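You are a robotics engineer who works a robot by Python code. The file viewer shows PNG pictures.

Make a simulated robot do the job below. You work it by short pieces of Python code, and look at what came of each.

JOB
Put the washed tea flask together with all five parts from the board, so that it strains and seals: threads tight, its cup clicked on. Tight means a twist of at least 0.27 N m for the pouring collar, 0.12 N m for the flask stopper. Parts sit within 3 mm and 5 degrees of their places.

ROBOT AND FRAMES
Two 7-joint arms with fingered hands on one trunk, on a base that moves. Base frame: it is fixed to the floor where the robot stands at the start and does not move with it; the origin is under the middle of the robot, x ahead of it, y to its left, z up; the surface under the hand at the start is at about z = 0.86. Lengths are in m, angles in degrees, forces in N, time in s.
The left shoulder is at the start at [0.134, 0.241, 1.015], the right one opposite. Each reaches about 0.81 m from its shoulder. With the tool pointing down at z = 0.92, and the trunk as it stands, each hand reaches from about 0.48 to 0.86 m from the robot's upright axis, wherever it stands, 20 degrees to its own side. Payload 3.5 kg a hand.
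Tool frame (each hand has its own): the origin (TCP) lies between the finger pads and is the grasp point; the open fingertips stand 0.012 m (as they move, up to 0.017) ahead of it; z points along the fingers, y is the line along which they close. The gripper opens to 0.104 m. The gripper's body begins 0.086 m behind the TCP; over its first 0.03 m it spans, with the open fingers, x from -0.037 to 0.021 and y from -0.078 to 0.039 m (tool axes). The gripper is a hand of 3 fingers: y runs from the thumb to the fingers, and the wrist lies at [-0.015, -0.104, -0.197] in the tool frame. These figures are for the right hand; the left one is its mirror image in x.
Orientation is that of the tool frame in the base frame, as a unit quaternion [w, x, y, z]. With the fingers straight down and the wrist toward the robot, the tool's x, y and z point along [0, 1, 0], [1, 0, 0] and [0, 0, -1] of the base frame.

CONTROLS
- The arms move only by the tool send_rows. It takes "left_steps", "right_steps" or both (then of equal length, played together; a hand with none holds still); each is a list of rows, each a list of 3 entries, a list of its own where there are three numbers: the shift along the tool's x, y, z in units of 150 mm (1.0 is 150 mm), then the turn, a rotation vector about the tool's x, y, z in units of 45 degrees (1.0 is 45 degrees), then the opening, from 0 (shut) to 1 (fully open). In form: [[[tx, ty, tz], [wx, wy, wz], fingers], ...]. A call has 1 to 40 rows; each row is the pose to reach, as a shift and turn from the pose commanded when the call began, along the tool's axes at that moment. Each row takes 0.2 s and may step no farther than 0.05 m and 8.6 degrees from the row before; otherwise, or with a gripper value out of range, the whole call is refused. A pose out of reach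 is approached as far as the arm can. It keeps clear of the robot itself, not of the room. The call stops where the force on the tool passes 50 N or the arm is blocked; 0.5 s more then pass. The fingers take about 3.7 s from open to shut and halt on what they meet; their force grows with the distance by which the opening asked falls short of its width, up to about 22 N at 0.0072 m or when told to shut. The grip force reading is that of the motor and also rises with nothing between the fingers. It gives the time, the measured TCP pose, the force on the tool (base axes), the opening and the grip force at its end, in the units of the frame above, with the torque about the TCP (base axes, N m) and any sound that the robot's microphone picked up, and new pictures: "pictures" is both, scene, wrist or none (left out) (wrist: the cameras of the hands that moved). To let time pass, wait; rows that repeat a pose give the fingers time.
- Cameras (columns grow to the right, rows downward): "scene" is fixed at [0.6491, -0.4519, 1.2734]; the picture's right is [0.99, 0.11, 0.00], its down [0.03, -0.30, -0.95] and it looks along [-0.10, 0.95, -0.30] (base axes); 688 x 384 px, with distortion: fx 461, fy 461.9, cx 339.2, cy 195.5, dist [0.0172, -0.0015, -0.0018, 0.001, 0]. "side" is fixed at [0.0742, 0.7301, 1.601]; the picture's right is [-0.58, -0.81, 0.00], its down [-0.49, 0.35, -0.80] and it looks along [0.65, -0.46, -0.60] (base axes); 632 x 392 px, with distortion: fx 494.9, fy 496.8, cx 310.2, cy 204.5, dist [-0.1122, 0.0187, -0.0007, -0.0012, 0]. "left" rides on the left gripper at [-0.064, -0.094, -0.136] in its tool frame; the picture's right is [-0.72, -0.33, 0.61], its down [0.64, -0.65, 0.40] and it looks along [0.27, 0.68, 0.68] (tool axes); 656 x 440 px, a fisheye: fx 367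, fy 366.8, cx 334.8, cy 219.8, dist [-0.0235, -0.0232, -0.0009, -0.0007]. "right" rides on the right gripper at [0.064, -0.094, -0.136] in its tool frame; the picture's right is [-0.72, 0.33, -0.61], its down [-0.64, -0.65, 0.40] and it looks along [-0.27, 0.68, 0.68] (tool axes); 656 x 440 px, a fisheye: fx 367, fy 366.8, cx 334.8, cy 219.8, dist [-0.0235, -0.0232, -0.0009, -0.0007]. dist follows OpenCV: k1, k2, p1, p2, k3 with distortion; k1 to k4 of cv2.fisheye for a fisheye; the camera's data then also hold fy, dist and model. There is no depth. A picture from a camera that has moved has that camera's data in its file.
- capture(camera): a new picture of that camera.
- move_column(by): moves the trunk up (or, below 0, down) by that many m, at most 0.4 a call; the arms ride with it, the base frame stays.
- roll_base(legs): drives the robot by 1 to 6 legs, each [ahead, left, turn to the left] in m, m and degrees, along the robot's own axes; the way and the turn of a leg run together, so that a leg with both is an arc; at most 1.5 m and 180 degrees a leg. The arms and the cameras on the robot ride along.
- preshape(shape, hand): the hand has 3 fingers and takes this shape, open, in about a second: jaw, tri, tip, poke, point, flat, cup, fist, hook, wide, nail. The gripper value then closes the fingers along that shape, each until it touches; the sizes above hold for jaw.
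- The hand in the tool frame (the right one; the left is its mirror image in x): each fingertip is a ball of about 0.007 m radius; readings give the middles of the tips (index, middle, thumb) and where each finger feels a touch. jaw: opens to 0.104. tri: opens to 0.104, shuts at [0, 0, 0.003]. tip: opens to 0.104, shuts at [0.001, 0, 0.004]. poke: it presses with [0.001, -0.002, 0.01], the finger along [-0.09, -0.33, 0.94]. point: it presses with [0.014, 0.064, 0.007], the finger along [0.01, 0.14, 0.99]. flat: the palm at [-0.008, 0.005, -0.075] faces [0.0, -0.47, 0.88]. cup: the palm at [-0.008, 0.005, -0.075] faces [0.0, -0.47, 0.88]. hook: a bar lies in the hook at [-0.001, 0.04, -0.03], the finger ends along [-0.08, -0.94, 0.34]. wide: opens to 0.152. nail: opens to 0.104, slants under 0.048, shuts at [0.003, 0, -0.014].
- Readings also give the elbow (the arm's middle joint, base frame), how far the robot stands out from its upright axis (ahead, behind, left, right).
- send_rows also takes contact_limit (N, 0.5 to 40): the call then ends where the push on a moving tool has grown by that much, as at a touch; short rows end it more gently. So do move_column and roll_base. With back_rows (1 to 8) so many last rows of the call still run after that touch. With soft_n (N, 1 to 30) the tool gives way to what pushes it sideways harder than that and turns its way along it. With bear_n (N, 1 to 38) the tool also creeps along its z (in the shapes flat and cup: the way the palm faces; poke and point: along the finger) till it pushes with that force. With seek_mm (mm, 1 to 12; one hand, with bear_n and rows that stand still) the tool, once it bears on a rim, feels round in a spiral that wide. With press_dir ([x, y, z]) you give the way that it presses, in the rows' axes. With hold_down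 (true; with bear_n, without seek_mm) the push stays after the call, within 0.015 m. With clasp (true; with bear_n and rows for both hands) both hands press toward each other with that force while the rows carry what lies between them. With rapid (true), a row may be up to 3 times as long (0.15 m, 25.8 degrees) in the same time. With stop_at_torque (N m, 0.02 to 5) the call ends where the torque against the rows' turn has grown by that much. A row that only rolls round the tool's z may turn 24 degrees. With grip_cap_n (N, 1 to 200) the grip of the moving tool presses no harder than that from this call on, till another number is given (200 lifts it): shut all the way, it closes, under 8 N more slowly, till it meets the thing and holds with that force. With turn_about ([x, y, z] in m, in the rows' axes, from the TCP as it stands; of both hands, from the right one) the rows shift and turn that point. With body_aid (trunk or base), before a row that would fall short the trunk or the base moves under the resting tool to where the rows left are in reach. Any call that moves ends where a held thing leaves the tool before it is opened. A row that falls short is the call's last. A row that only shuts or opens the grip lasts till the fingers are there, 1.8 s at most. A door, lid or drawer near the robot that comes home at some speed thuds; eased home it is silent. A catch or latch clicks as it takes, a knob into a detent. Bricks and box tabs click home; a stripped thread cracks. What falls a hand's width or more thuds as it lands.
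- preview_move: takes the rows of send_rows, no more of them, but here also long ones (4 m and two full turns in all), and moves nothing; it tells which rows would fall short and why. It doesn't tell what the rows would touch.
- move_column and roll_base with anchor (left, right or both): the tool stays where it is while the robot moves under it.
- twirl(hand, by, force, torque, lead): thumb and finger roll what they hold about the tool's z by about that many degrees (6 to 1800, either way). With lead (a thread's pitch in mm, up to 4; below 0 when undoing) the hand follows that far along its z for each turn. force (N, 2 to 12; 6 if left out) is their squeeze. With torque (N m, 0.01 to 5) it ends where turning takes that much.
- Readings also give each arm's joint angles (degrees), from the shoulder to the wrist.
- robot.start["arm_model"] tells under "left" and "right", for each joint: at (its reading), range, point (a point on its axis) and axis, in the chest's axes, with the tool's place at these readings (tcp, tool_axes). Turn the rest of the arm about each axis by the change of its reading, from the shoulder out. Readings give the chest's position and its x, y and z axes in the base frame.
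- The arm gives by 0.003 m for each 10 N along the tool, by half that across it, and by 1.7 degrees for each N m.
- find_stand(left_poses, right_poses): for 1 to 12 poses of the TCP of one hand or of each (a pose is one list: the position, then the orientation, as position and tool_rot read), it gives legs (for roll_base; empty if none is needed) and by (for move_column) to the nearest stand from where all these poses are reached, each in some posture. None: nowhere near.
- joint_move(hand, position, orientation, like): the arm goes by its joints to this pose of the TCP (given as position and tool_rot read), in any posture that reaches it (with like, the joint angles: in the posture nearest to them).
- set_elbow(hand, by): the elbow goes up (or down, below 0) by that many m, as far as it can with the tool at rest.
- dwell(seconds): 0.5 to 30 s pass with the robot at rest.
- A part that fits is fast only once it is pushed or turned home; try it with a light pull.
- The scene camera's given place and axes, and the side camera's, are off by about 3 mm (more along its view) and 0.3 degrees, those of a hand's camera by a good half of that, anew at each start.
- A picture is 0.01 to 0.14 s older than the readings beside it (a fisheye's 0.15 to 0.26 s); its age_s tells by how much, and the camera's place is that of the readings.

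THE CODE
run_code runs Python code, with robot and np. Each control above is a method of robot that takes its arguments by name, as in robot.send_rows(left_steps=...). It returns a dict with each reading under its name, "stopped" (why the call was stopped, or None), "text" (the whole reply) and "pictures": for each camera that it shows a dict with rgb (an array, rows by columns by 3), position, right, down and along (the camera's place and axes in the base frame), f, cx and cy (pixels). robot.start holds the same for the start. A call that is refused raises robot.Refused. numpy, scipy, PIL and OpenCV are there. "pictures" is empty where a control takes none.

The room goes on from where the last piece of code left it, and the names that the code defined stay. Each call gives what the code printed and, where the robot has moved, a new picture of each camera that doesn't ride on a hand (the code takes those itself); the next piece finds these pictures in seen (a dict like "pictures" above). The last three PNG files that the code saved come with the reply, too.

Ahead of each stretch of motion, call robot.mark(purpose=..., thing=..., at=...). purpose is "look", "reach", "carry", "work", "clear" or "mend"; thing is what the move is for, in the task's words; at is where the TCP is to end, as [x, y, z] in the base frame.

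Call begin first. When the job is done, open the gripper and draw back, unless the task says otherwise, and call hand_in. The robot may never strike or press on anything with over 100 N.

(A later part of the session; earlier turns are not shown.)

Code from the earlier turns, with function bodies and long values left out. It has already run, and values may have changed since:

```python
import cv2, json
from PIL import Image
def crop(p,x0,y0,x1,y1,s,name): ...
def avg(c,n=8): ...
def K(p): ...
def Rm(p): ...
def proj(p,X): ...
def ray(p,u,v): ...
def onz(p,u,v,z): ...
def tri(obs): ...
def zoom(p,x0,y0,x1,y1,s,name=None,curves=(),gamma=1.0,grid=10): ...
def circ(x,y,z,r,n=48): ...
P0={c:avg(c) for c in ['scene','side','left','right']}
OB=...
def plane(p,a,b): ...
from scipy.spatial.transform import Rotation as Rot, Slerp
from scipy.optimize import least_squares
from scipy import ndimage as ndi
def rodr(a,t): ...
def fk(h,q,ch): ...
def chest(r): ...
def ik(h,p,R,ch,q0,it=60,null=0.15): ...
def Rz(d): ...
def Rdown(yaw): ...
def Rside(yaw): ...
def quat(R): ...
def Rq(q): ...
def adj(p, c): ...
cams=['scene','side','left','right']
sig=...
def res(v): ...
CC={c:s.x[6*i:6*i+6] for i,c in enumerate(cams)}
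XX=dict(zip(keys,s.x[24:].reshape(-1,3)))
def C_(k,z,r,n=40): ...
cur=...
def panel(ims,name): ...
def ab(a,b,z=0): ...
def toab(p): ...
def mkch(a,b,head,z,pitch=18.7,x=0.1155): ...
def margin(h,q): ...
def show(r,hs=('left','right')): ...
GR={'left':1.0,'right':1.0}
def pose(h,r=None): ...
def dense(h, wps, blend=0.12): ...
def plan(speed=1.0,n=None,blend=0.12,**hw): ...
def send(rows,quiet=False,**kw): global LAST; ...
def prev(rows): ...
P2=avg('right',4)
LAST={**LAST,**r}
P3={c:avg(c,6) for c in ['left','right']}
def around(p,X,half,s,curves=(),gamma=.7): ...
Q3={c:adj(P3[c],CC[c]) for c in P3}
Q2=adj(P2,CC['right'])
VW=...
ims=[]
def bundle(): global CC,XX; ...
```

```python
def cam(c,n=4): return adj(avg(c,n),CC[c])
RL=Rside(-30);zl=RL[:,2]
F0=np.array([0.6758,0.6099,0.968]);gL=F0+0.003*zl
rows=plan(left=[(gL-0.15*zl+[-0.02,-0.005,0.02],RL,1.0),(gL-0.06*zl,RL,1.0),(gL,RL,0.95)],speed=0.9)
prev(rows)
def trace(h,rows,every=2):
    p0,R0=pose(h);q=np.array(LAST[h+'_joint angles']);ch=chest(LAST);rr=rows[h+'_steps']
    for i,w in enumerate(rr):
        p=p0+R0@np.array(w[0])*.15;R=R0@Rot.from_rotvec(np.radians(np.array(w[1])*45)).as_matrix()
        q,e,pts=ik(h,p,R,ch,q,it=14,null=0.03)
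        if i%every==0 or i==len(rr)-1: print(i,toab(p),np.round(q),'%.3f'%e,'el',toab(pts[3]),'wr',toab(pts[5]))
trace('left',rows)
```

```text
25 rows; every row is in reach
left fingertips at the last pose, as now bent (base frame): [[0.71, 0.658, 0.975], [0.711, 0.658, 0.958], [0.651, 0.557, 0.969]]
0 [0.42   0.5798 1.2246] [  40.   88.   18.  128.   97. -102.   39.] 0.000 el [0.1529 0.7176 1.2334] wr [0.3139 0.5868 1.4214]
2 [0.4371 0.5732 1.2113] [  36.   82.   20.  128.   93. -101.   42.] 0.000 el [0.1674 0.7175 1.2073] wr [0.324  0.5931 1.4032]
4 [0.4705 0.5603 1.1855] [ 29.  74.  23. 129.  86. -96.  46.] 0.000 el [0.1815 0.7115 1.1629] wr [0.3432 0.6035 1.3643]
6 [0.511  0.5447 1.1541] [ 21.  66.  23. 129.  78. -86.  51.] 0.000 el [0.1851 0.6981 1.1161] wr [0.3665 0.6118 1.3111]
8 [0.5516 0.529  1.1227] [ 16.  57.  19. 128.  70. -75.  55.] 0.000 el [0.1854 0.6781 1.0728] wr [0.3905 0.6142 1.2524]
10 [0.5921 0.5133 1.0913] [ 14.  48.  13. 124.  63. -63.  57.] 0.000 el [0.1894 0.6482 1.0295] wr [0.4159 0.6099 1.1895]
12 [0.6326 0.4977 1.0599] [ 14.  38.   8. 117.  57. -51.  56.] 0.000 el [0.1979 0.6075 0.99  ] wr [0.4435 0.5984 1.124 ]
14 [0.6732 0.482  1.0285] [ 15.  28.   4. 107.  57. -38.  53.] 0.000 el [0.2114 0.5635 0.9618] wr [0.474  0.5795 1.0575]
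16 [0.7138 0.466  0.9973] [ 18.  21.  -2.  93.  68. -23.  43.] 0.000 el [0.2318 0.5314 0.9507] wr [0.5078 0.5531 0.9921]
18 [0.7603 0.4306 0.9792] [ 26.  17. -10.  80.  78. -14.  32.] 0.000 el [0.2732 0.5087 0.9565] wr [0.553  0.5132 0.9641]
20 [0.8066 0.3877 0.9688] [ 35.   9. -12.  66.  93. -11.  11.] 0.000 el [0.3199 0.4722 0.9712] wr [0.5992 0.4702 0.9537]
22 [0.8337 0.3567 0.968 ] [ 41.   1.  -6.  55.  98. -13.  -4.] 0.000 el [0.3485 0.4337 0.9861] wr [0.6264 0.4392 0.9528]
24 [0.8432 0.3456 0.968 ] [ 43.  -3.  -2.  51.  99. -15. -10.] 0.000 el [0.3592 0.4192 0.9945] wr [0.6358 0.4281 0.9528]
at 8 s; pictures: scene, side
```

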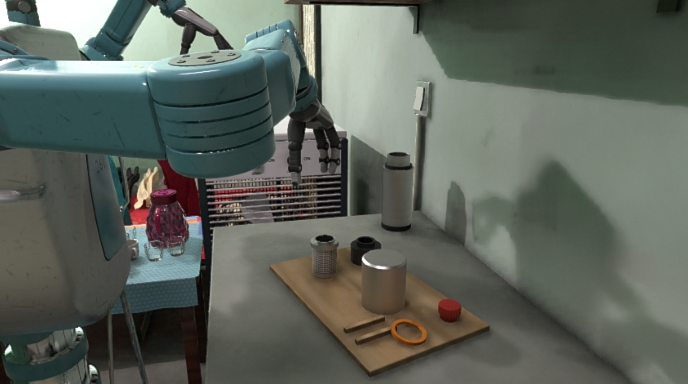

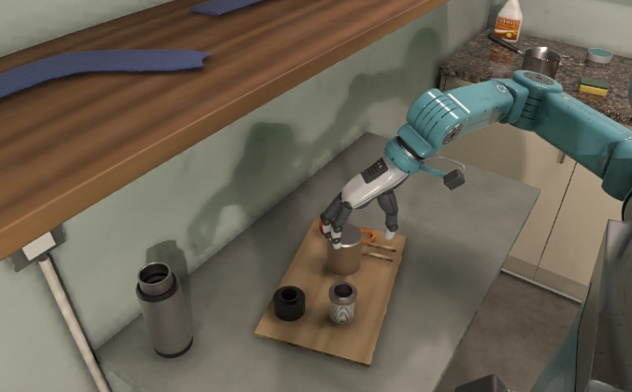

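```python
robot.mark(purpose='reach',thing='tea flask',at=gL.tolist())
r=send(rows)
L=cam('left');R_=cam('right')
f=XX['flask'][2]
cf=[C_('flask',f,.0263),C_('flask',f,.023),C_('flask',f-.025,.0263),C_('flask',f-.031,.036),C_('flask',.861,.036)]
zoom(L,0,0,656,440,2,'a.png',curves=cf,gamma=.8,grid=40);zoom(R_,200,0,520,220,4,'b.png',curves=cf,gamma=.8,grid=40)
print(np.degrees(Rot.from_matrix(pose('left')[1]@RL.T).as_rotvec()),gL)
```

```text
t 13.4 stopped: None
  left [0.6788, 0.6086, 0.9674] F [-0.4, -0.3, -0.4] T [-0.02, 0.02, -0.02] gap 0.0955 grip 0.1
     q [43.2, -1.9, -4.1, 50.7, 102.3, -13.8, -11.6] elbow ab [0.3604 0.4229 0.9965] tips [[-0.0065, 0.0567, 0.003], [0.0113, 0.0566, 0.0041], [-0.0001, -0.0577, 0.0012]]
  right [0.5227, 0.3054, 1.0712] F [-0.3, 0.9, -0.6] T [0.01, 0.05, 0.0] gap 0.077 grip 0.0
     q [95.5, 45.6, -79.0, 118.7, 73.4, -68.6, 35.9] elbow ab [ 0.4512 -0.2381  1.2188] tips [[0.0057, 0.0442, 0.004], [-0.0109, 0.0445, 0.0041], [-0.0006, -0.046, 0.0025]]
  + left joints allow a turn about the tool's z of [0.0, 0.0]
[-0.0992 -0.0573  0.1006] [0.6784 0.6084 0.968 ]
at 13 s; pictures: scene, side, a.png, b.png
```

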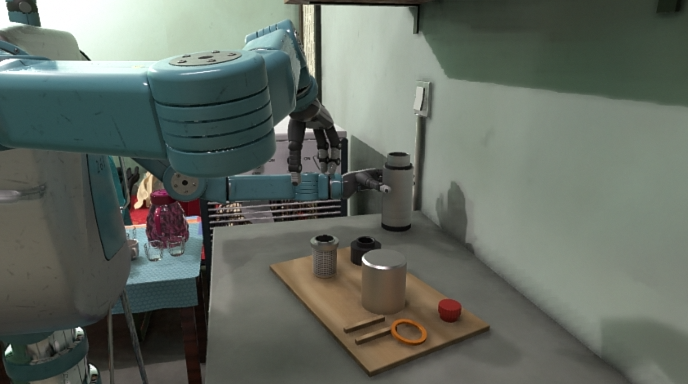

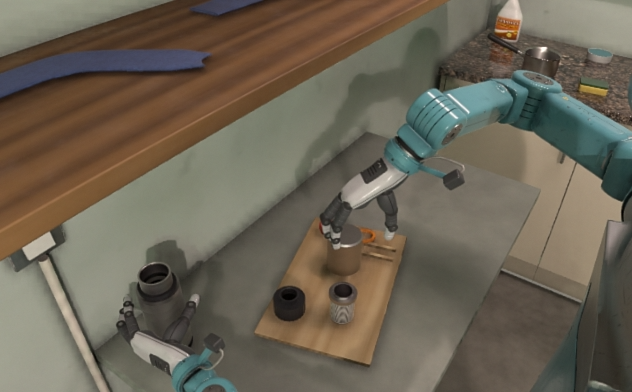

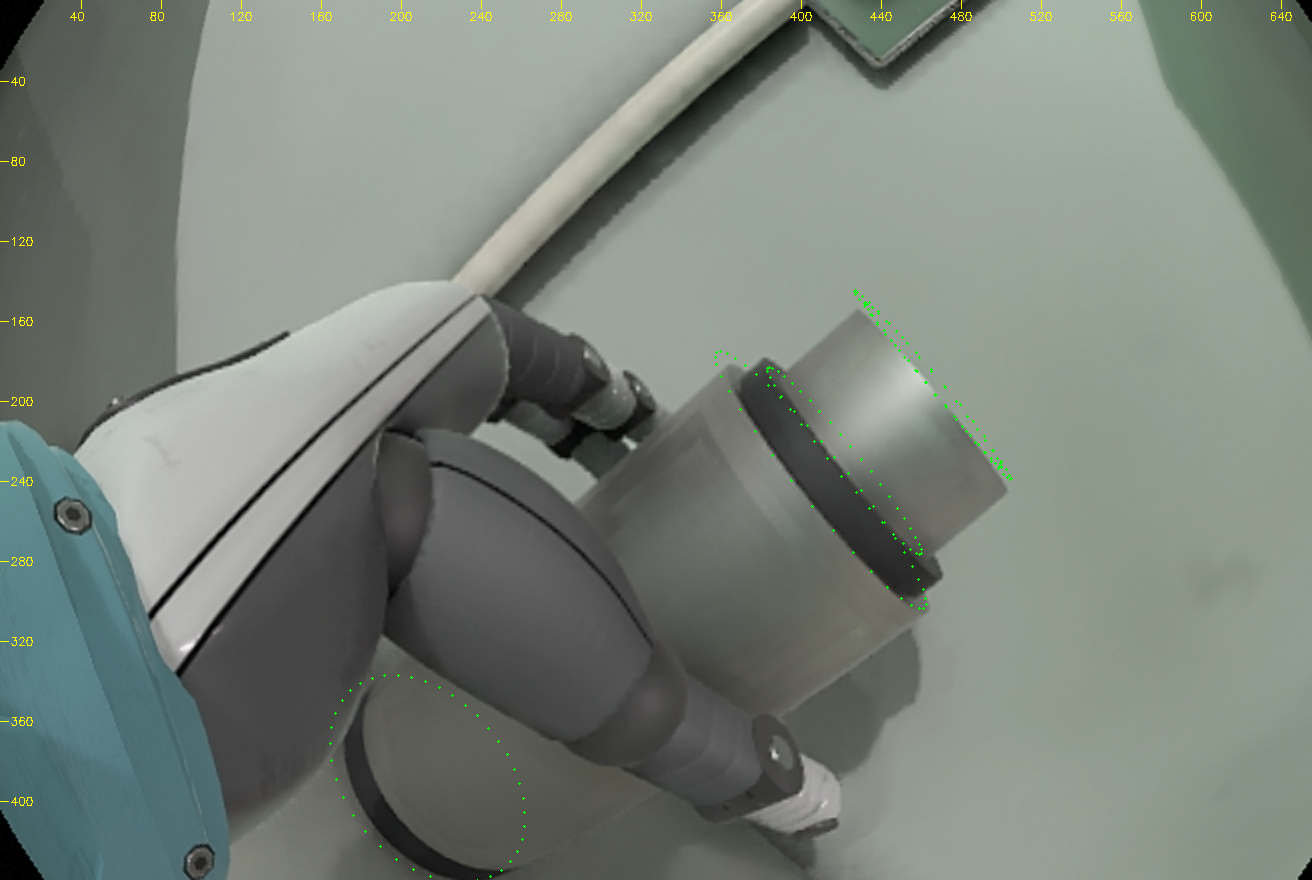

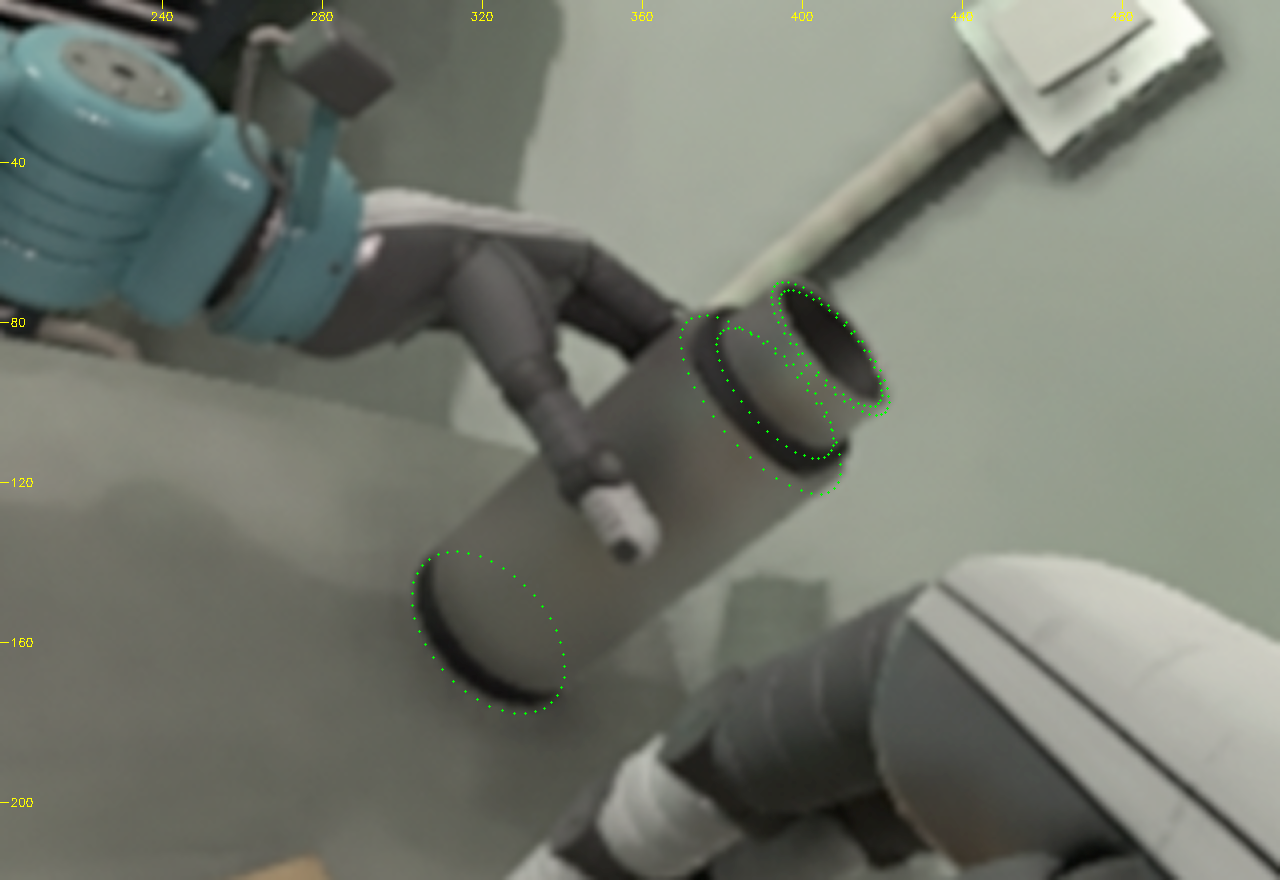

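```python
def grip(h,g,n=1,**kw): return send({h+'_steps':[[[0,0,0],[0,0,0],g]]*n},**kw)
r=grip('left',0.0,2);print(r['text'])
def virt(p,X,w=0.14,h=0.14,res=0.0002,curves=(),gamma=.8,grid=True):
    # the picture redrawn on an upright plane through X that faces the camera
    X=np.array(X,float);d=X-p['position'];d[2]=0;d/=np.linalg.norm(d);e=np.array([d[1],-d[0],0])
    nx,ny=int(w/res),int(h/res);U,V=np.meshgrid((np.arange(nx)-nx/2)*res,(ny/2-np.arange(ny))*res)
    m=proj(p,(X+U[...,None]*e+V[...,None]*[0,0,1]).reshape(-1,3)).reshape(ny,nx,2).astype(np.float32)
    a=cv2.remap(p['rgb'],m[...,0],m[...,1],cv2.INTER_CUBIC);a=np.ascontiguousarray((255*(a/255.)**gamma).astype(np.uint8))
    if grid:
        for k in range(-int(w*50),int(w*50)+1):
            x=int(nx/2+k*.01/res);cv2.line(a,(x,0),(x,8),(255,255,0),1);cv2.putText(a,str(k*10),(x-10,20),0,.38,(255,255,0),1)
        for z in np.arange(np.ceil((X[2]-h/2)*100)/100,X[2]+h/2,.01):
            y=int(ny/2-(z-X[2])/res);cv2.line(a,(0,y),(8,y),(255,255,0),1);cv2.putText(a,'%.2f'%z,(10,y+4),0,.38,(255,255,0),1)
    for cu in curves:
        D=cu-p['position'];t=((X-p['position'])@d)/(D@d);Y=p['position']+D*t[:,None]-X
        for y in Y: cv2.circle(a,(int(round(nx/2+y@e/res)),int(round(ny/2-y[2]/res))),1,(0,255,0),-1)
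    return a
L2=cam('left')
panel([virt(L,[.6758,.6099,1.0]),virt(L2,[.6758,.6099,1.0])],'a.png')
```

```text
t 15.4 stopped: None
  left [0.679, 0.6081, 0.9674] F [1.4, -0.2, -0.4] T [0.04, -0.01, 0.02] gap 0.0646 grip 22.2
     q [43.2, -1.9, -4.3, 50.8, 102.1, -13.8, -11.3] elbow ab [0.3604 0.4229 0.9965] tips [[-0.0061, 0.0376, 0.0039], [0.011, 0.0377, 0.004], [0.0004, -0.0395, 0.003]]
  right [0.5228, 0.3051, 1.0712] F [0.0, 0.3, -0.1] T [0.01, -0.02, -0.02] gap 0.077 grip 0.0
     q [95.5, 45.6, -78.9, 118.7, 73.4, -68.6, 35.9] elbow ab [ 0.4512 -0.2381  1.2188] tips [[0.0057, 0.0442, 0.004], [-0.0109, 0.0445, 0.0041], [-0.0006, -0.046, 0.0025]]
  + left_mean force [0.17, -0.01, 0.09]
  + left_touch [[-0.0061, 0.0338, 0.0032], [0.0109, 0.0342, 0.0035], [0.0002, -0.0364, 0.0008]]
  + right_mean force [0.03, -0.25, 0.01]
  + left joints allow a turn about the tool's z of [0.0, 0.0]
time: 15.4
left_position: [0.679, 0.6081, 0.9674]
left_tool_rot: [0.683, 0.183, 0.683, -0.183]
left_force: [1.4, -0.2, -0.4]
left_mean force: [0.17, -0.01, 0.09]
left_ft_torque: [0.04, -0.01, 0.02]
left_finger_gap: 0.0646
left_finger_force: 22.2
left_shape: jaw
left_fingertips: [[-0.0061, 0.0376, 0.0039], [0.011, 0.0377, 0.004], [0.0004, -0.0395, 0.003]]
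left_touch: [[-0.0061, 0.0338, 0.0032], [0.0109, 0.0342, 0.0035], [0.0002, -0.0364, 0.0008]]
left_joint angles: [43.2, -1.9, -4.3, 50.8, 102.1, -13.8, -11.3]
left_elbow: [0.1976, 0.5193, 0.9965]
right_position: [0.5228, 0.3051, 1.0712]
right_tool_rot: [-0.001, 0.218, 0.976, 0.0]
right_force: [0.0, 0.3, -0.1]
right_mean force: [0.03, -0.25, 0.01]
right_ft_torque: [0.01, -0.02, -0.02]
right_finger_gap: 0.077
right_finger_force: 0.0
right_shape: jaw
right_fingertips: [[0.0057, 0.0442, 0.004], [-0.0109, 0.0445, 0.0041], [-0.0006, -0.046, 0.0025]]
right_joint angles: [95.5, 45.6, -78.9, 118.7, 73.4, -68.6, 35.9]
right_elbow: [0.5049, -0.073, 1.2188]
left joints allow a turn about the tool's z of: [0.0, 0.0]
trunk travel left (down, up): [-0.316, 0.438]
robot x, y, heading: [0.0554, 0.1995, 24.8]
stands out: [0.786, 0.24, 0.295, 0.502]
chest position: [0.0925, 0.2176, 1.2217]
chest axes: [[0.9, 0.4203, -0.115], [-0.4231, 0.9061, 0.0001], [0.1043, 0.0486, 0.9934]]
at 15 s; pictures: scene, side, a.png
```

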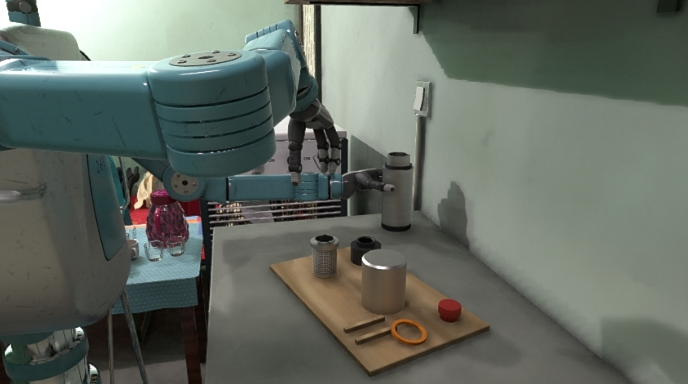

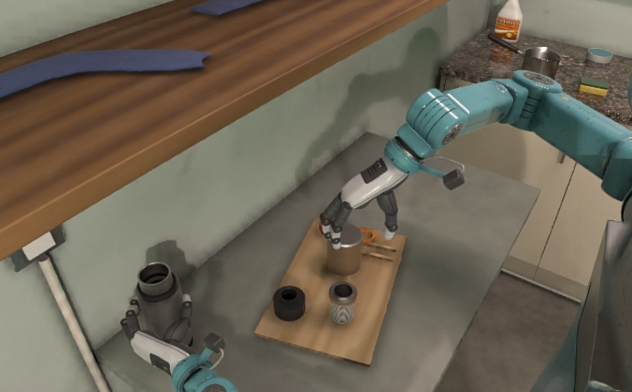

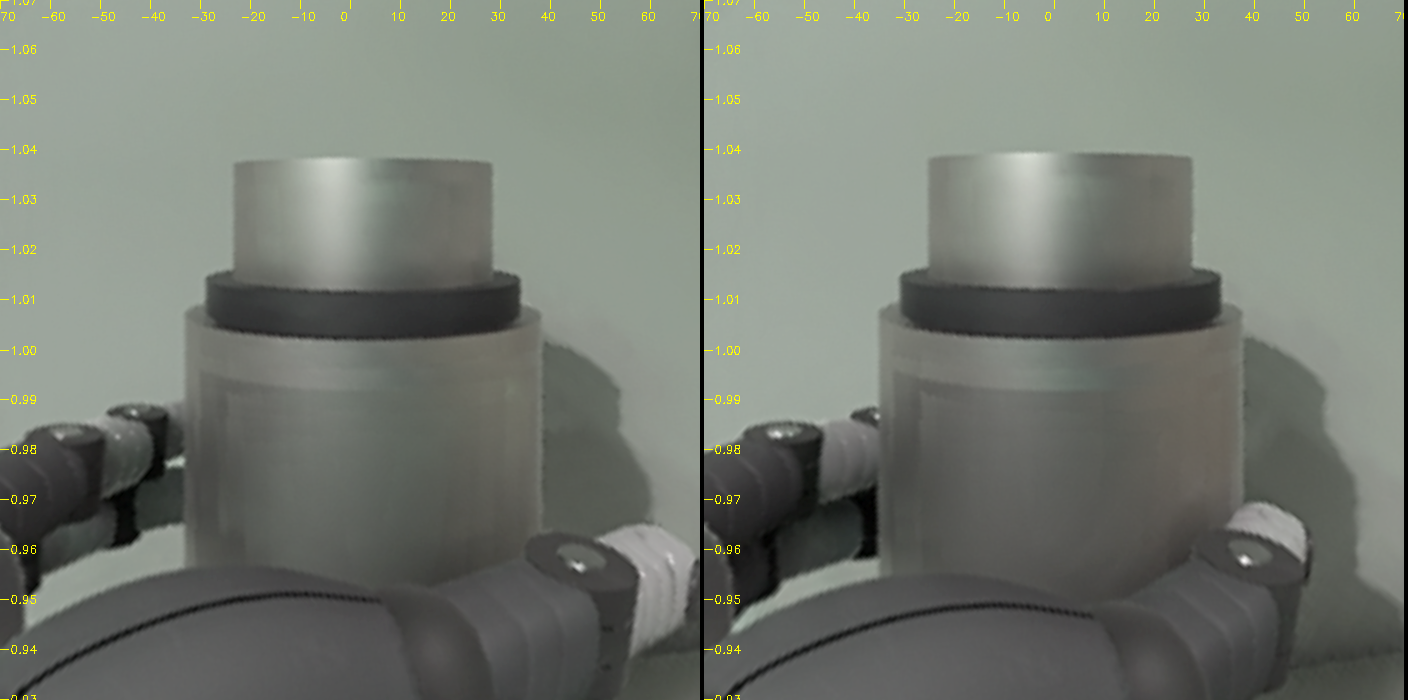

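```python
RL2=Rside(-38);pL0,_=pose('left');HOME=(pL0.copy(),pose('left')[1])
W=ab(0.55,0.285,pL0[2])
rows=plan(left=[(pL0+[0,0,.012],None,0.0),(pL0+(W-pL0)*.15+[0,0,.025],None,0.0),(pL0+(W-pL0)*.9+[0,0,.022],RL2,0.0),(W+[0,0,.005],RL2,0.0)],speed=0.7)
prev(rows)
robot.mark(purpose='carry',thing='tea flask',at=W.tolist())
r=send(rows)
def line(h,d,n,R=None,g=None):
    p0,R0=pose(h);v=R0.T@np.array(d,float)/.15;w=np.zeros(3) if R is None else np.degrees(Rot.from_matrix(R0.T@R).as_rotvec())/45
    g1=GR[h] if g is None else g
    return {h+'_steps':[[(v*k/n).tolist(),(w*k/n).tolist(),float(GR[h]+(g1-GR[h])*k/n)] for k in range(1,n+1)]}
L3=cam('left')
pl,Rl=pose('left')
panel([virt(L2,HOME[0]-.005*HOME[1][:,2]+[0,0,.033]),virt(L3,pl-.005*Rl[:,2]+[0,0,.033])],'a.png')
print(np.degrees(Rot.from_matrix(Rl@RL2.T).as_rotvec()))
```

```text
16 rows; every row is in reach
left fingertips at the last pose, as now bent (base frame): [[0.449, 0.481, 0.98], [0.449, 0.481, 0.963], [0.4, 0.42, 0.974]]
t 19.0 stopped: None
  left [0.4231, 0.4535, 0.9733] F [0.0, 0.5, -1.3] T [0.01, -0.07, 0.0] gap 0.0616 grip 21.9
     q [-12.5, 8.2, -13.6, 122.7, 42.0, -15.3, 52.6] elbow ab [0.0811 0.4466 0.9253] tips [[-0.006, 0.0372, 0.0042], [0.011, 0.0377, 0.004], [0.0007, -0.039, 0.0032]]
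  right [0.5229, 0.3052, 1.0712] F [0.7, -0.1, 0.1] T [-0.01, 0.03, 0.01] gap 0.077 grip 0.1
     q [95.5, 45.6, -79.0, 118.7, 73.4, -68.6, 35.9] elbow ab [ 0.4512 -0.2381  1.2188] tips [[0.0057, 0.0442, 0.004], [-0.0109, 0.0445, 0.0041], [-0.0006, -0.046, 0.0025]]
  + left_touch [[-0.0062, 0.0331, 0.0027], [0.0109, 0.033, 0.0024], [0.0008, -0.034, 0.0]]
  + left joints allow a turn about the tool's z of [300.0, -10.0]
[-0.3088 -0.1506  0.3105]
at 19 s; pictures: scene, side, a.png
```

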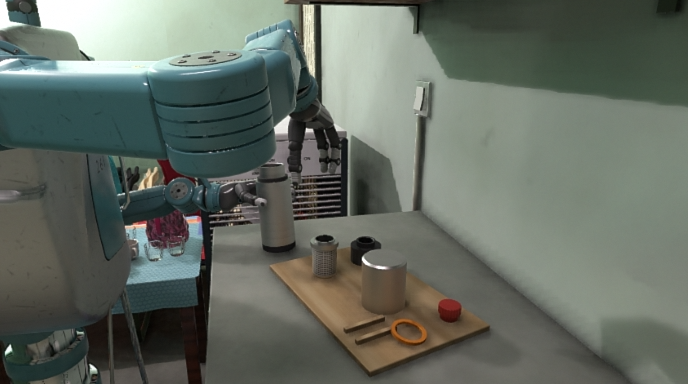

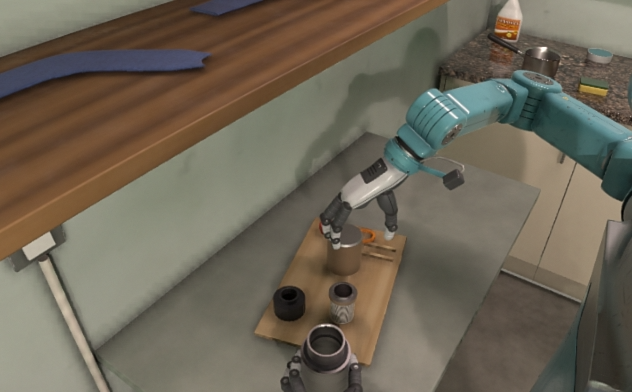

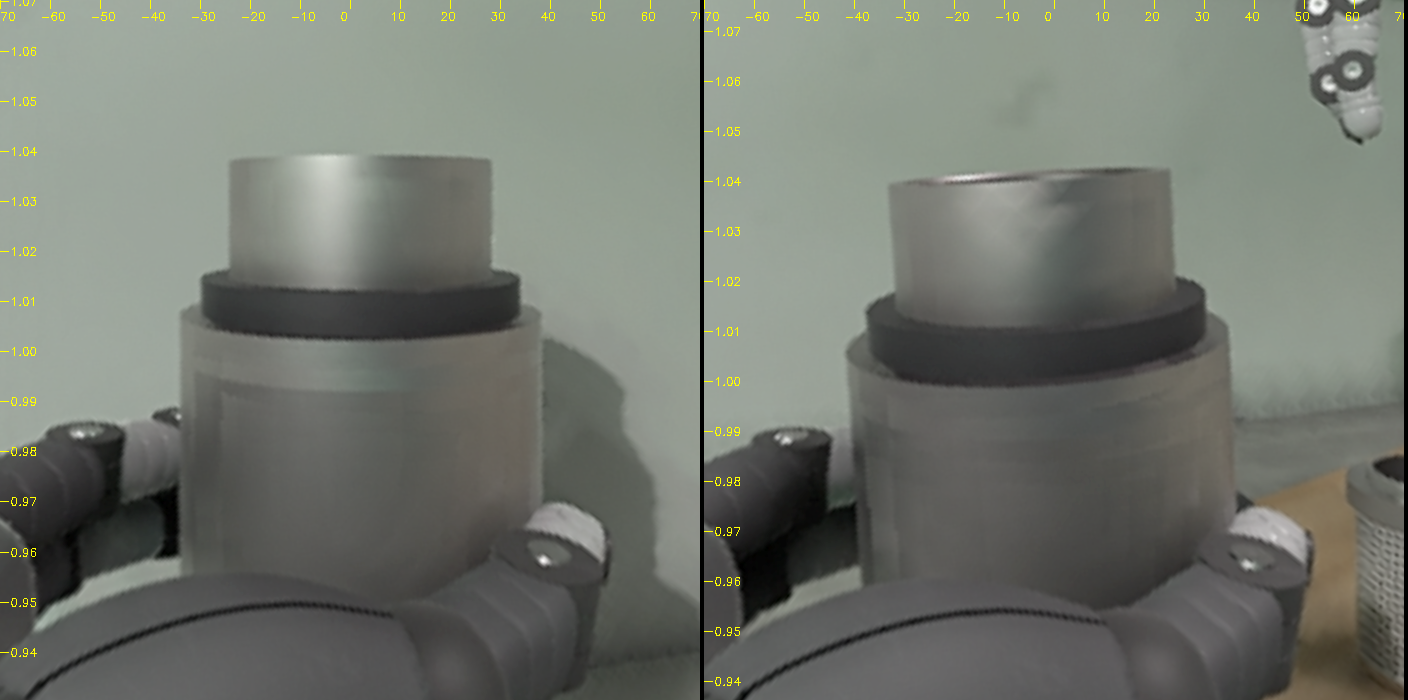

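```python
def frame(v):
    n=np.array([v[3],v[4],1.]);n/=np.linalg.norm(n);return np.array(v[:3],float),n
def feat(p,v,ft):
    # ('c',h,r,a0,a1): arc, angles from the direction to the camera; ('s',h0,h1,r,side): outline of a cylinder
    o,n=frame(v);d=p['position']-o;e1=d-(d@n)*n;D=np.linalg.norm(e1);e1/=D;e2=np.cross(n,e1)
    if ft[0]=='c':
        t=np.radians(np.linspace(ft[3],ft[4],max(4,int(abs(ft[4]-ft[3])/7))))[:,None]
        X=o+ft[1]*n+ft[2]*(np.cos(t)*e1+np.sin(t)*e2);T=-np.sin(t)*e1+np.cos(t)*e2
    else:
        a=np.arccos(ft[3]/D)*ft[4];h=np.linspace(ft[1],ft[2],max(4,int(abs(ft[2]-ft[1])/.002)))[:,None]
        X=o+h*n+ft[3]*(np.cos(a)*e1+np.sin(a)*e2);T=np.tile(n,(len(X),1))
    return X,T
def edges(p,X,T,w):
    if 'sm' not in p: p['sm']=ndi.gaussian_filter(p['rgb'].astype(float),(0.6,0.6,0))
    u=proj(p,X);t=proj(p,X+1e-4*T)-u;t/=np.linalg.norm(t,axis=1)[:,None]+1e-12;nn=np.stack([-t[:,1],t[:,0]],1)
    s=np.arange(-w-.5,w+.51,.125);I=0
    for k in(-1,0,1):
        G=u[:,None]+s[None,:,None]*nn[:,None]+.7*k*t[:,None]
        I=I+cv2.remap(p['sm'].astype(np.float32),G[...,0].astype(np.float32),G[...,1].astype(np.float32),cv2.INTER_CUBIC)/3
    g=np.linalg.norm(I[:,8:]-I[:,:-8],axis=2);ss=s[4:-4];k=(g*np.exp(-.5*(ss/(1.2*w))**2)).argmax(1)
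    for _ in range(8):
        i=np.arange(len(k));kk=np.stack([np.clip(k+j,0,len(ss)-1) for j in(-1,0,1)],1);k=kk[i,g[i[:,None],kk].argmax(1)]
    H,W_=p['rgb'].shape[:2];gm=g[np.arange(len(k)),k]
    ok=(gm>4)&(k>0)&(k<len(ss)-1)&(u[:,0]>3)&(u[:,1]>3)&(u[:,0]<W_-4)&(u[:,1]<H-4)
    return u+ss[k][:,None]*nn,nn,ok*np.minimum(1,gm/12)
def fit(v0,views,free=(0,1,2,3,4),ws=(6,4,2.5,1.5,1.5),prior=None,verbose=True):
    # views: list of (picture, features or function of v giving features)
    v=np.array(v0,float);free=list(free);FT=lambda f,v:f(v) if callable(f) else f
    for w in ws:
        E=[]
        for p,f in views:
            sc=np.clip(p['f']/np.linalg.norm(p['position']-v[:3])/2000,.3,1)
            E.append([edges(p,*feat(p,v,ft),max(1.2,w*sc)) for ft in FT(f,v)])
        def res(x,sp=False):
            vv=v.copy();vv[free]=x
            o=[np.concatenate([((proj(p,feat(p,vv,ft)[0])-e[0])*e[1]).sum(1)*e[2] for ft,e in zip(FT(f,vv),Ev)]) for (p,f),Ev in zip(views,E)]
            if sp: return o
            if prior is not None:o.append((x-np.array(v0)[free])/np.array(prior))
            return np.concatenate(o)
        s=least_squares(res,v[free],loss='cauchy',f_scale=max(.4,w/4),x_scale=.001);v[free]=s.x
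    if verbose: print('fit',v,'tilt %.1f deg'%np.degrees(np.hypot(v[3],v[4])),'med res',[round(float(np.median(np.abs(o[o!=0]))),2) if (o!=0).any() else None for o in res(s.x,True)])
    return v
def ov(p,v,f): return [feat(p,v,ft)[0] for ft in (f(v) if callable(f) else f)]
RN,RB,RD_=.0255,.0347,.031
FL_side=[('s',-.002,-.021,RN,1),('s',-.002,-.021,RN,-1),('s',-.034,-.06,RB,1),('s',-.034,-.046,RB,-1),('c',-.024,RD_,-100,-75),('c',-.024,RD_,75,100),('c',-.024,RN,-70,70),('c',-.031,RD_,-70,70)]
v=fit([.6758,.6075,1.038,0,0],[(L,FL_side+[('c',0,RN,-70,70)])])
FL_top=[('c',0,.0228,-180,180),('c',-.024,RN,-70,70),('c',-.031,RD_,-70,70)]
FL_far=FL_top+[('c',-.168,RB,-70,70)]
R3_,S3,D3=cam('right'),cam('scene'),cam('side')
o=pl-.017*Rl[:,2]+[0,0,.069]
v2=fit([*o,*(-.1*Rl[:2,2])],[(L3,FL_side)],ws=(8,8,5,3,2,1.5))
v3=fit(v2,[(L3,FL_side),(R3_,FL_far),(S3,FL_far),(D3,FL_top)])
panel([virt(L,v[:3]-[0,0,.03],curves=ov(L,v,FL_side)),virt(L3,v3[:3]-[0,0,.03],curves=ov(L3,v3,FL_side))],'a.png')
panel([around(R3_,v3[:3]-[0,0,.08],120,3,ov(R3_,v3,FL_far)),around(S3,v3[:3]-[0,0,.08],55,6,ov(S3,v3,FL_far)),around(D3,v3[:3],35,8,ov(D3,v3,FL_top))],'b.png')
```

```text
fit [0.6775 0.6075 1.0369 0.0584 0.0036] tilt 3.4 deg med res [0.28]
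fit [ 0.4053  0.4616  1.0423 -0.0838  0.0549] tilt 5.7 deg med res [0.23]
fit [ 0.4058  0.4616  1.0421 -0.0835  0.058 ] tilt 5.8 deg med res [0.27, 0.6, 0.5, 0.38]
at 19 s; pictures: a.png, b.png
```

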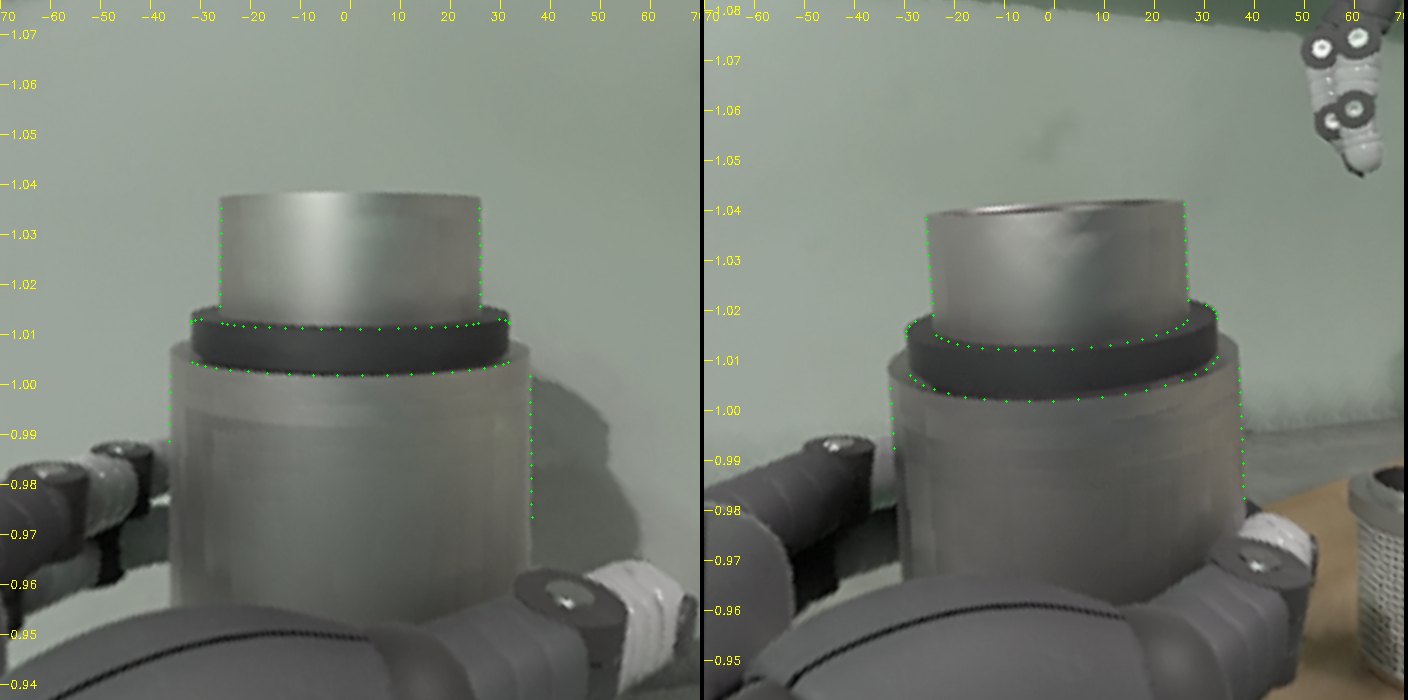

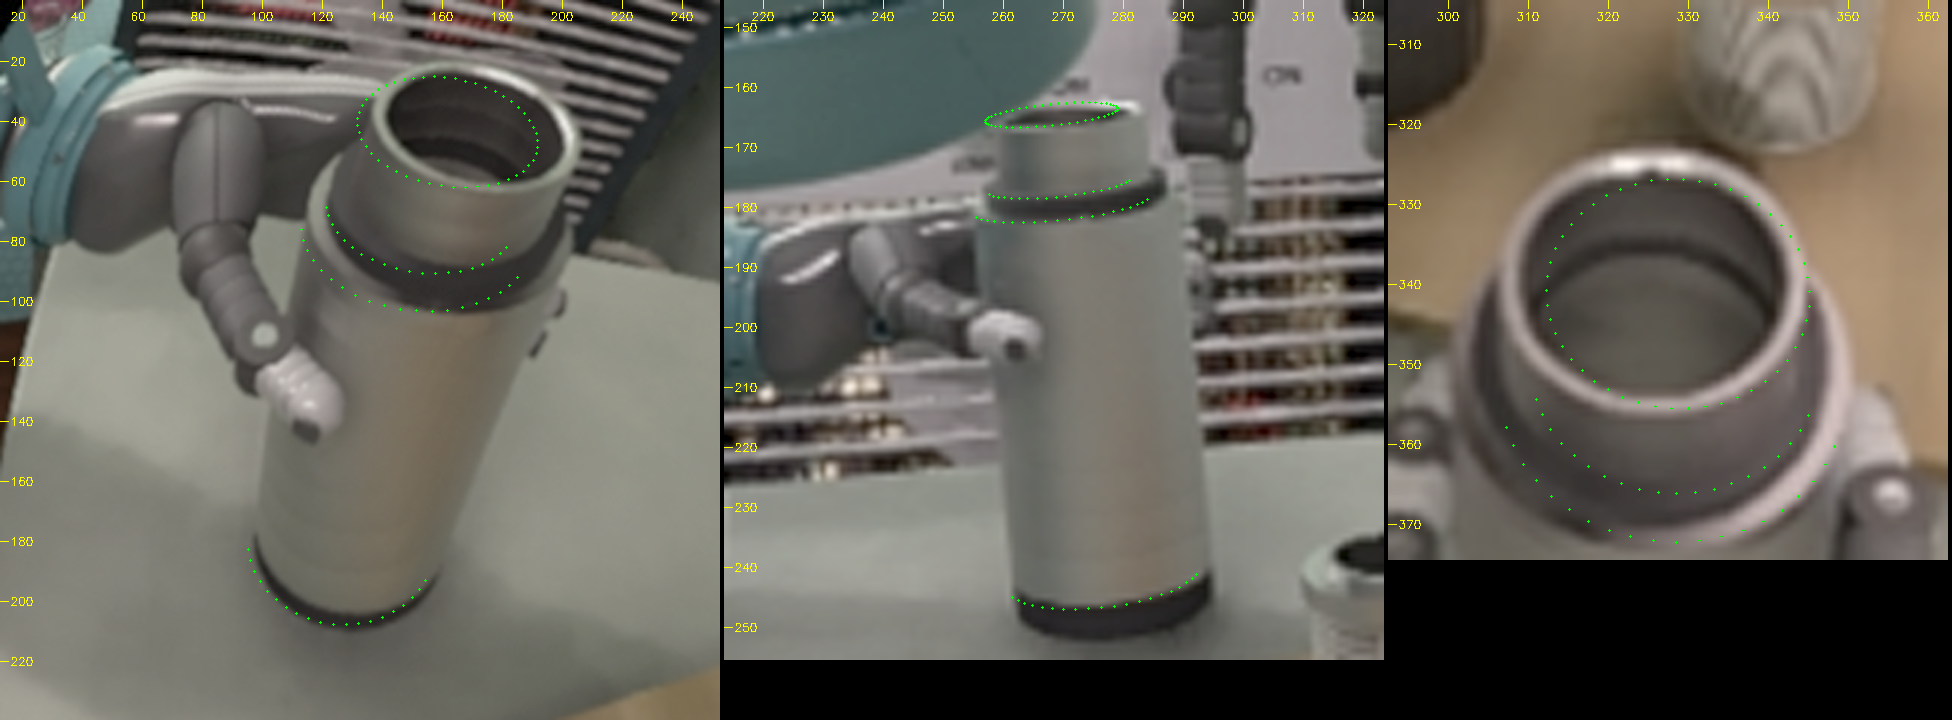

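```python
def scl(F):
    def g(v):
        k=v[5];return [('c',f[1]*k,f[2]*k,f[3],f[4]) if f[0]=='c' else ('s',f[1],f[2],f[3]*k,f[4]) for f in F]
    return g
FL_top=[('c',0,.0222,-180,180),('c',-.024,RN,-70,70),('c',-.032,RD_,-70,70)];FL_far=FL_top+[('c',-.163,RB,-70,70)]
FL_side[-1]=('c',-.032,RD_,-70,70)
v3=fit([.4112,.4616,1.0425,-.0835,.058,1.035],[(L3,scl(FL_side)),(R3_,scl(FL_far)),(S3,scl(FL_far)),(D3,scl(FL_top))],ws=(4,3,2,1.5,1.5))
panel([around(R3_,v3[:3]-[0,0,.08],120,3,ov(R3_,v3,scl(FL_far))),around(S3,v3[:3]-[0,0,.08],55,6,ov(S3,v3,scl(FL_far))),around(D3,v3[:3],35,8,ov(D3,v3,scl(FL_top)))],'b.png')
o,n=frame(v3);c=o+n*(pl[2]-o[2])/n[2];print('axis in tool',Rl.T@(c-pl),Rl.T@n)
for im in (L,L2):
    v=fit([.68,.6075,1.038,0,0,v3[5]],[(im,scl(FL_side+[('c',0,RN,-70,70)]))],free=(0,1,2))
    v=fit(v,[(im,scl(FL_side+[('c',0,RN,-70,70)]))])
```

```text
fit [ 0.4109  0.4616  1.0431 -0.0721  0.0549  1.035 ] tilt 5.2 deg med res [0.23, 0.32, 0.56, 0.55]
axis in tool [-0.     -0.001  -0.0083] [-0.9964 -0.0033 -0.0849]
fit [0.6811 0.6078 1.0393 0.     0.     1.035 ] tilt 0.0 deg med res [0.2]
fit [0.6822 0.6079 1.0387 0.0396 0.0012 1.035 ] tilt 2.3 deg med res [0.26]
fit [0.6777 0.6088 1.04   0.     0.     1.035 ] tilt 0.0 deg med res [0.23]
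fit [ 0.6813  0.6087  1.0378  0.0846 -0.0034  1.035 ] tilt 4.9 deg med res [0.34]
at 19 s; pictures: b.png
```

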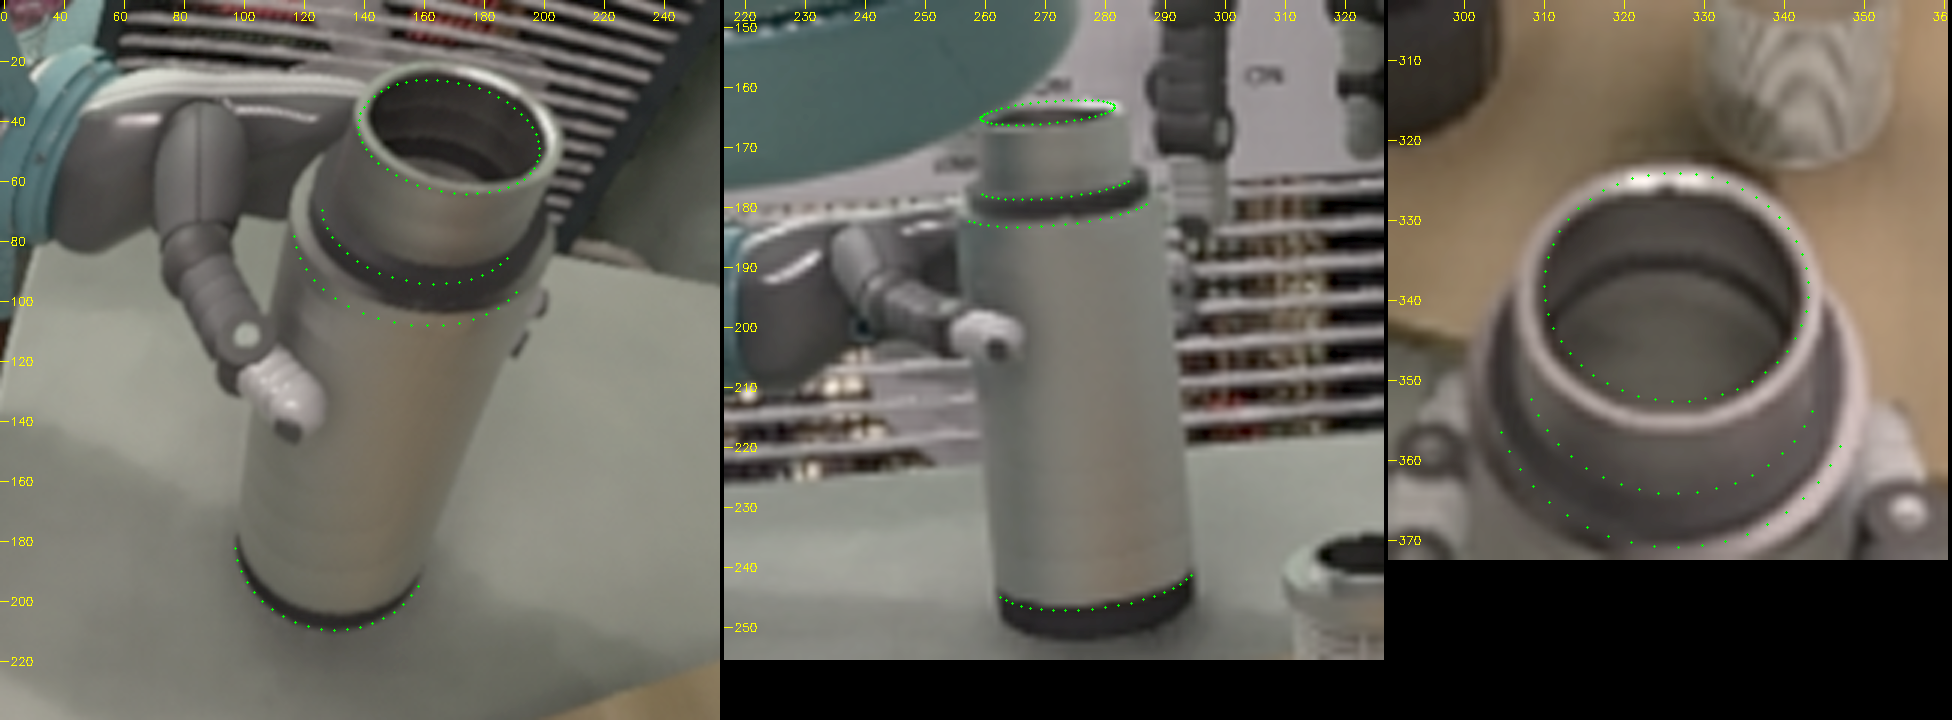

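```python
L4=cam('left');print(L4['position'],L3['position'],np.abs(L4['rgb'].astype(float)-L3['rgb']).mean())
for im in (L3,L4):
    fit(v3,[(im,scl(FL_side))])
FLm=[('c',0,.0222,-180,180)]
for im in (R3_,D3,S3):
    v=fit(v3,[(im,scl(FLm))],free=(0,1,2,5),prior=(.003,.003,.003,.1),ws=(6,5,4,3));print(proj(im,v[:3]))
v=fit(v3,[(im,scl(FLm)) for im in (R3_,D3,S3)],free=(0,1,2,3,4,5),ws=(6,5,4,3))
panel([virt(L3,v3[:3]-[0,0,.03]),virt(L4,v3[:3]-[0,0,.03])],'a.png')
```

```text
[0.2579 0.4621 1.0367] [0.2579 0.4621 1.0367] 3.7867909275683664
fit [ 0.4112  0.4616  1.0427 -0.0581  0.0545  1.035 ] tilt 4.6 deg med res [0.2]
fit [ 0.4112  0.4616  1.0427 -0.0591  0.0544  1.035 ] tilt 4.6 deg med res [0.16]
fit [ 0.4117  0.4629  1.0454 -0.0721  0.0549  1.0212] tilt 5.2 deg med res [0.19]
[[171.3029  41.0087]]
fit [ 0.4102  0.4637  1.042  -0.0721  0.0549  1.0469] tilt 5.2 deg med res [0.09]
[[325.6383 339.6021]]
fit [ 0.4105  0.4613  1.0416 -0.0721  0.0549  0.894 ] tilt 5.2 deg med res [0.17]
[[270.325 165.001]]
fit [ 0.4106  0.4642  1.0437 -0.1062  0.0676  1.067 ] tilt 7.2 deg med res [0.4, 0.33, 0.55]
at 19 s; pictures: a.png
```

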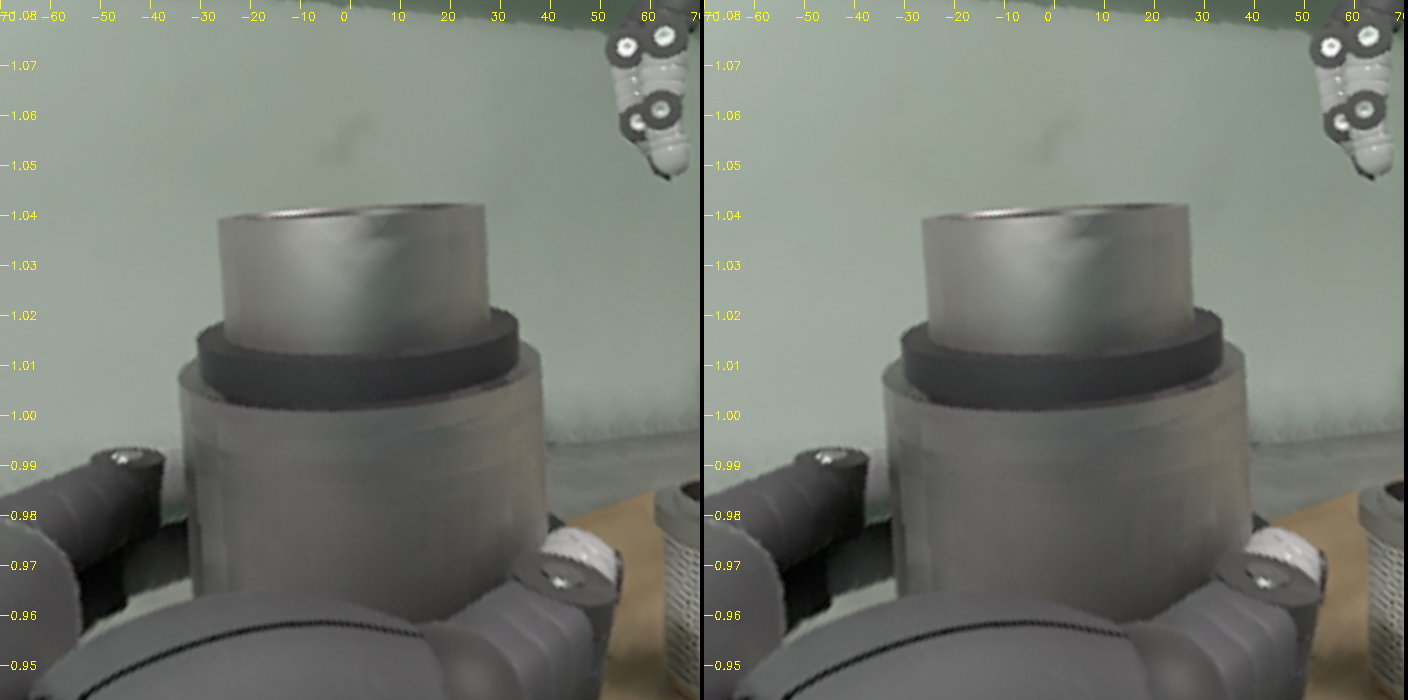

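```python
def align(n,m=(0,0,1)):
    n=np.array(n,float)/np.linalg.norm(n);m=np.array(m,float)/np.linalg.norm(m);a=np.cross(n,m);s=np.linalg.norm(a)
    return np.eye(3) if s<1e-9 else rodr(a/s,np.arctan2(s,n@m))
def rowsto(h,L):
    p0,R0=pose(h)
    return {h+'_steps':[[(R0.T@(np.array(p)-p0)/.15).tolist(),(np.degrees(Rot.from_matrix(R0.T@(R0 if R is None else R)).as_rotvec())/45).tolist(),float(GR[h] if g is None else g)] for p,R,g in L]}
def mixR(A,B,t): return A@Rot.from_rotvec(t*Rot.from_matrix(A.T@B).as_rotvec()).as_matrix()
Rn=align([-.075,.055,1])@Rl
rows=rowsto('left',[(pl-[0,0,.0008*k],mixR(Rl,Rn,k/3),0) for k in (1,2,3)]+[(pl-[0,0,.0024+.0015*k],Rn,0) for k in range(1,6)])
r=send(rows,contact_limit=3)
L5,R5,S5,D5=cam('left'),cam('right'),cam('scene'),cam('side')
pl,Rl=pose('left');c=pl-.008*Rl[:,2]
v5=fit([c[0],c[1],1.039,0,0,1.035],[(L5,scl(FL_side))])
v6=fit(v5+[0,.002,0,0,0,0],[(R5,scl(FL_far)),(S5,scl(FL_far)),(D5,scl(FL_top))])
panel([virt(L5,v5[:3]-[0,0,.03]),virt(S5,v5[:3]-[0,0,.09],w=.14,h=.21,res=.0003),virt(R5,v5[:3]-[0,0,.09],w=.14,h=.25,res=.00035)],'a.png')
```

```text
t 20.3 stopped: stopped in row 4 (left hand): the force on the tool changed by as much as was asked; the commanded pose now lies on the row's line, as far along as the tool got
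  left [0.423, 0.4526, 0.9725] F [1.2, -0.6, -0.4] T [-0.03, -0.05, 0.01] gap 0.0615 grip 22.1
     q [-12.7, 5.8, -11.8, 124.6, 38.4, -20.9, 52.4] elbow ab [0.0825 0.4316 0.9277] tips [[-0.006, 0.0372, 0.0042], [0.011, 0.0377, 0.004], [-0.0003, -0.0393, 0.0024]]
  right [0.5229, 0.3051, 1.0711] F [-0.5, -0.2, -0.3] T [0.0, -0.03, -0.02] gap 0.077 grip 0.1
     q [95.5, 45.6, -79.0, 118.7, 73.4, -68.6, 35.9] elbow ab [ 0.4512 -0.2381  1.2188] tips [[0.0057, 0.0442, 0.004], [-0.0109, 0.0445, 0.0041], [-0.0006, -0.046, 0.0025]]
  + left_touch [[-0.0053, 0.0327, 0.0035], [0.0111, 0.0335, 0.0027], [-0.0003, -0.0335, 0.0008]]
  + left joints allow a turn about the tool's z of [300.0, -10.0]
  + stopped in row 4 (left hand) the force on the tool changed by as much as was asked; the commanded pose now lies on the row's line, as far along as the tool got
fit [ 0.4138  0.461   1.0413 -0.0489  0.047   1.035 ] tilt 3.9 deg med res [0.14]
fit [ 0.4113  0.463   1.0422 -0.0525  0.0349  1.035 ] tilt 3.6 deg med res [0.2, 0.42, 0.3]
at 20 s; pictures: scene, side, a.png
```

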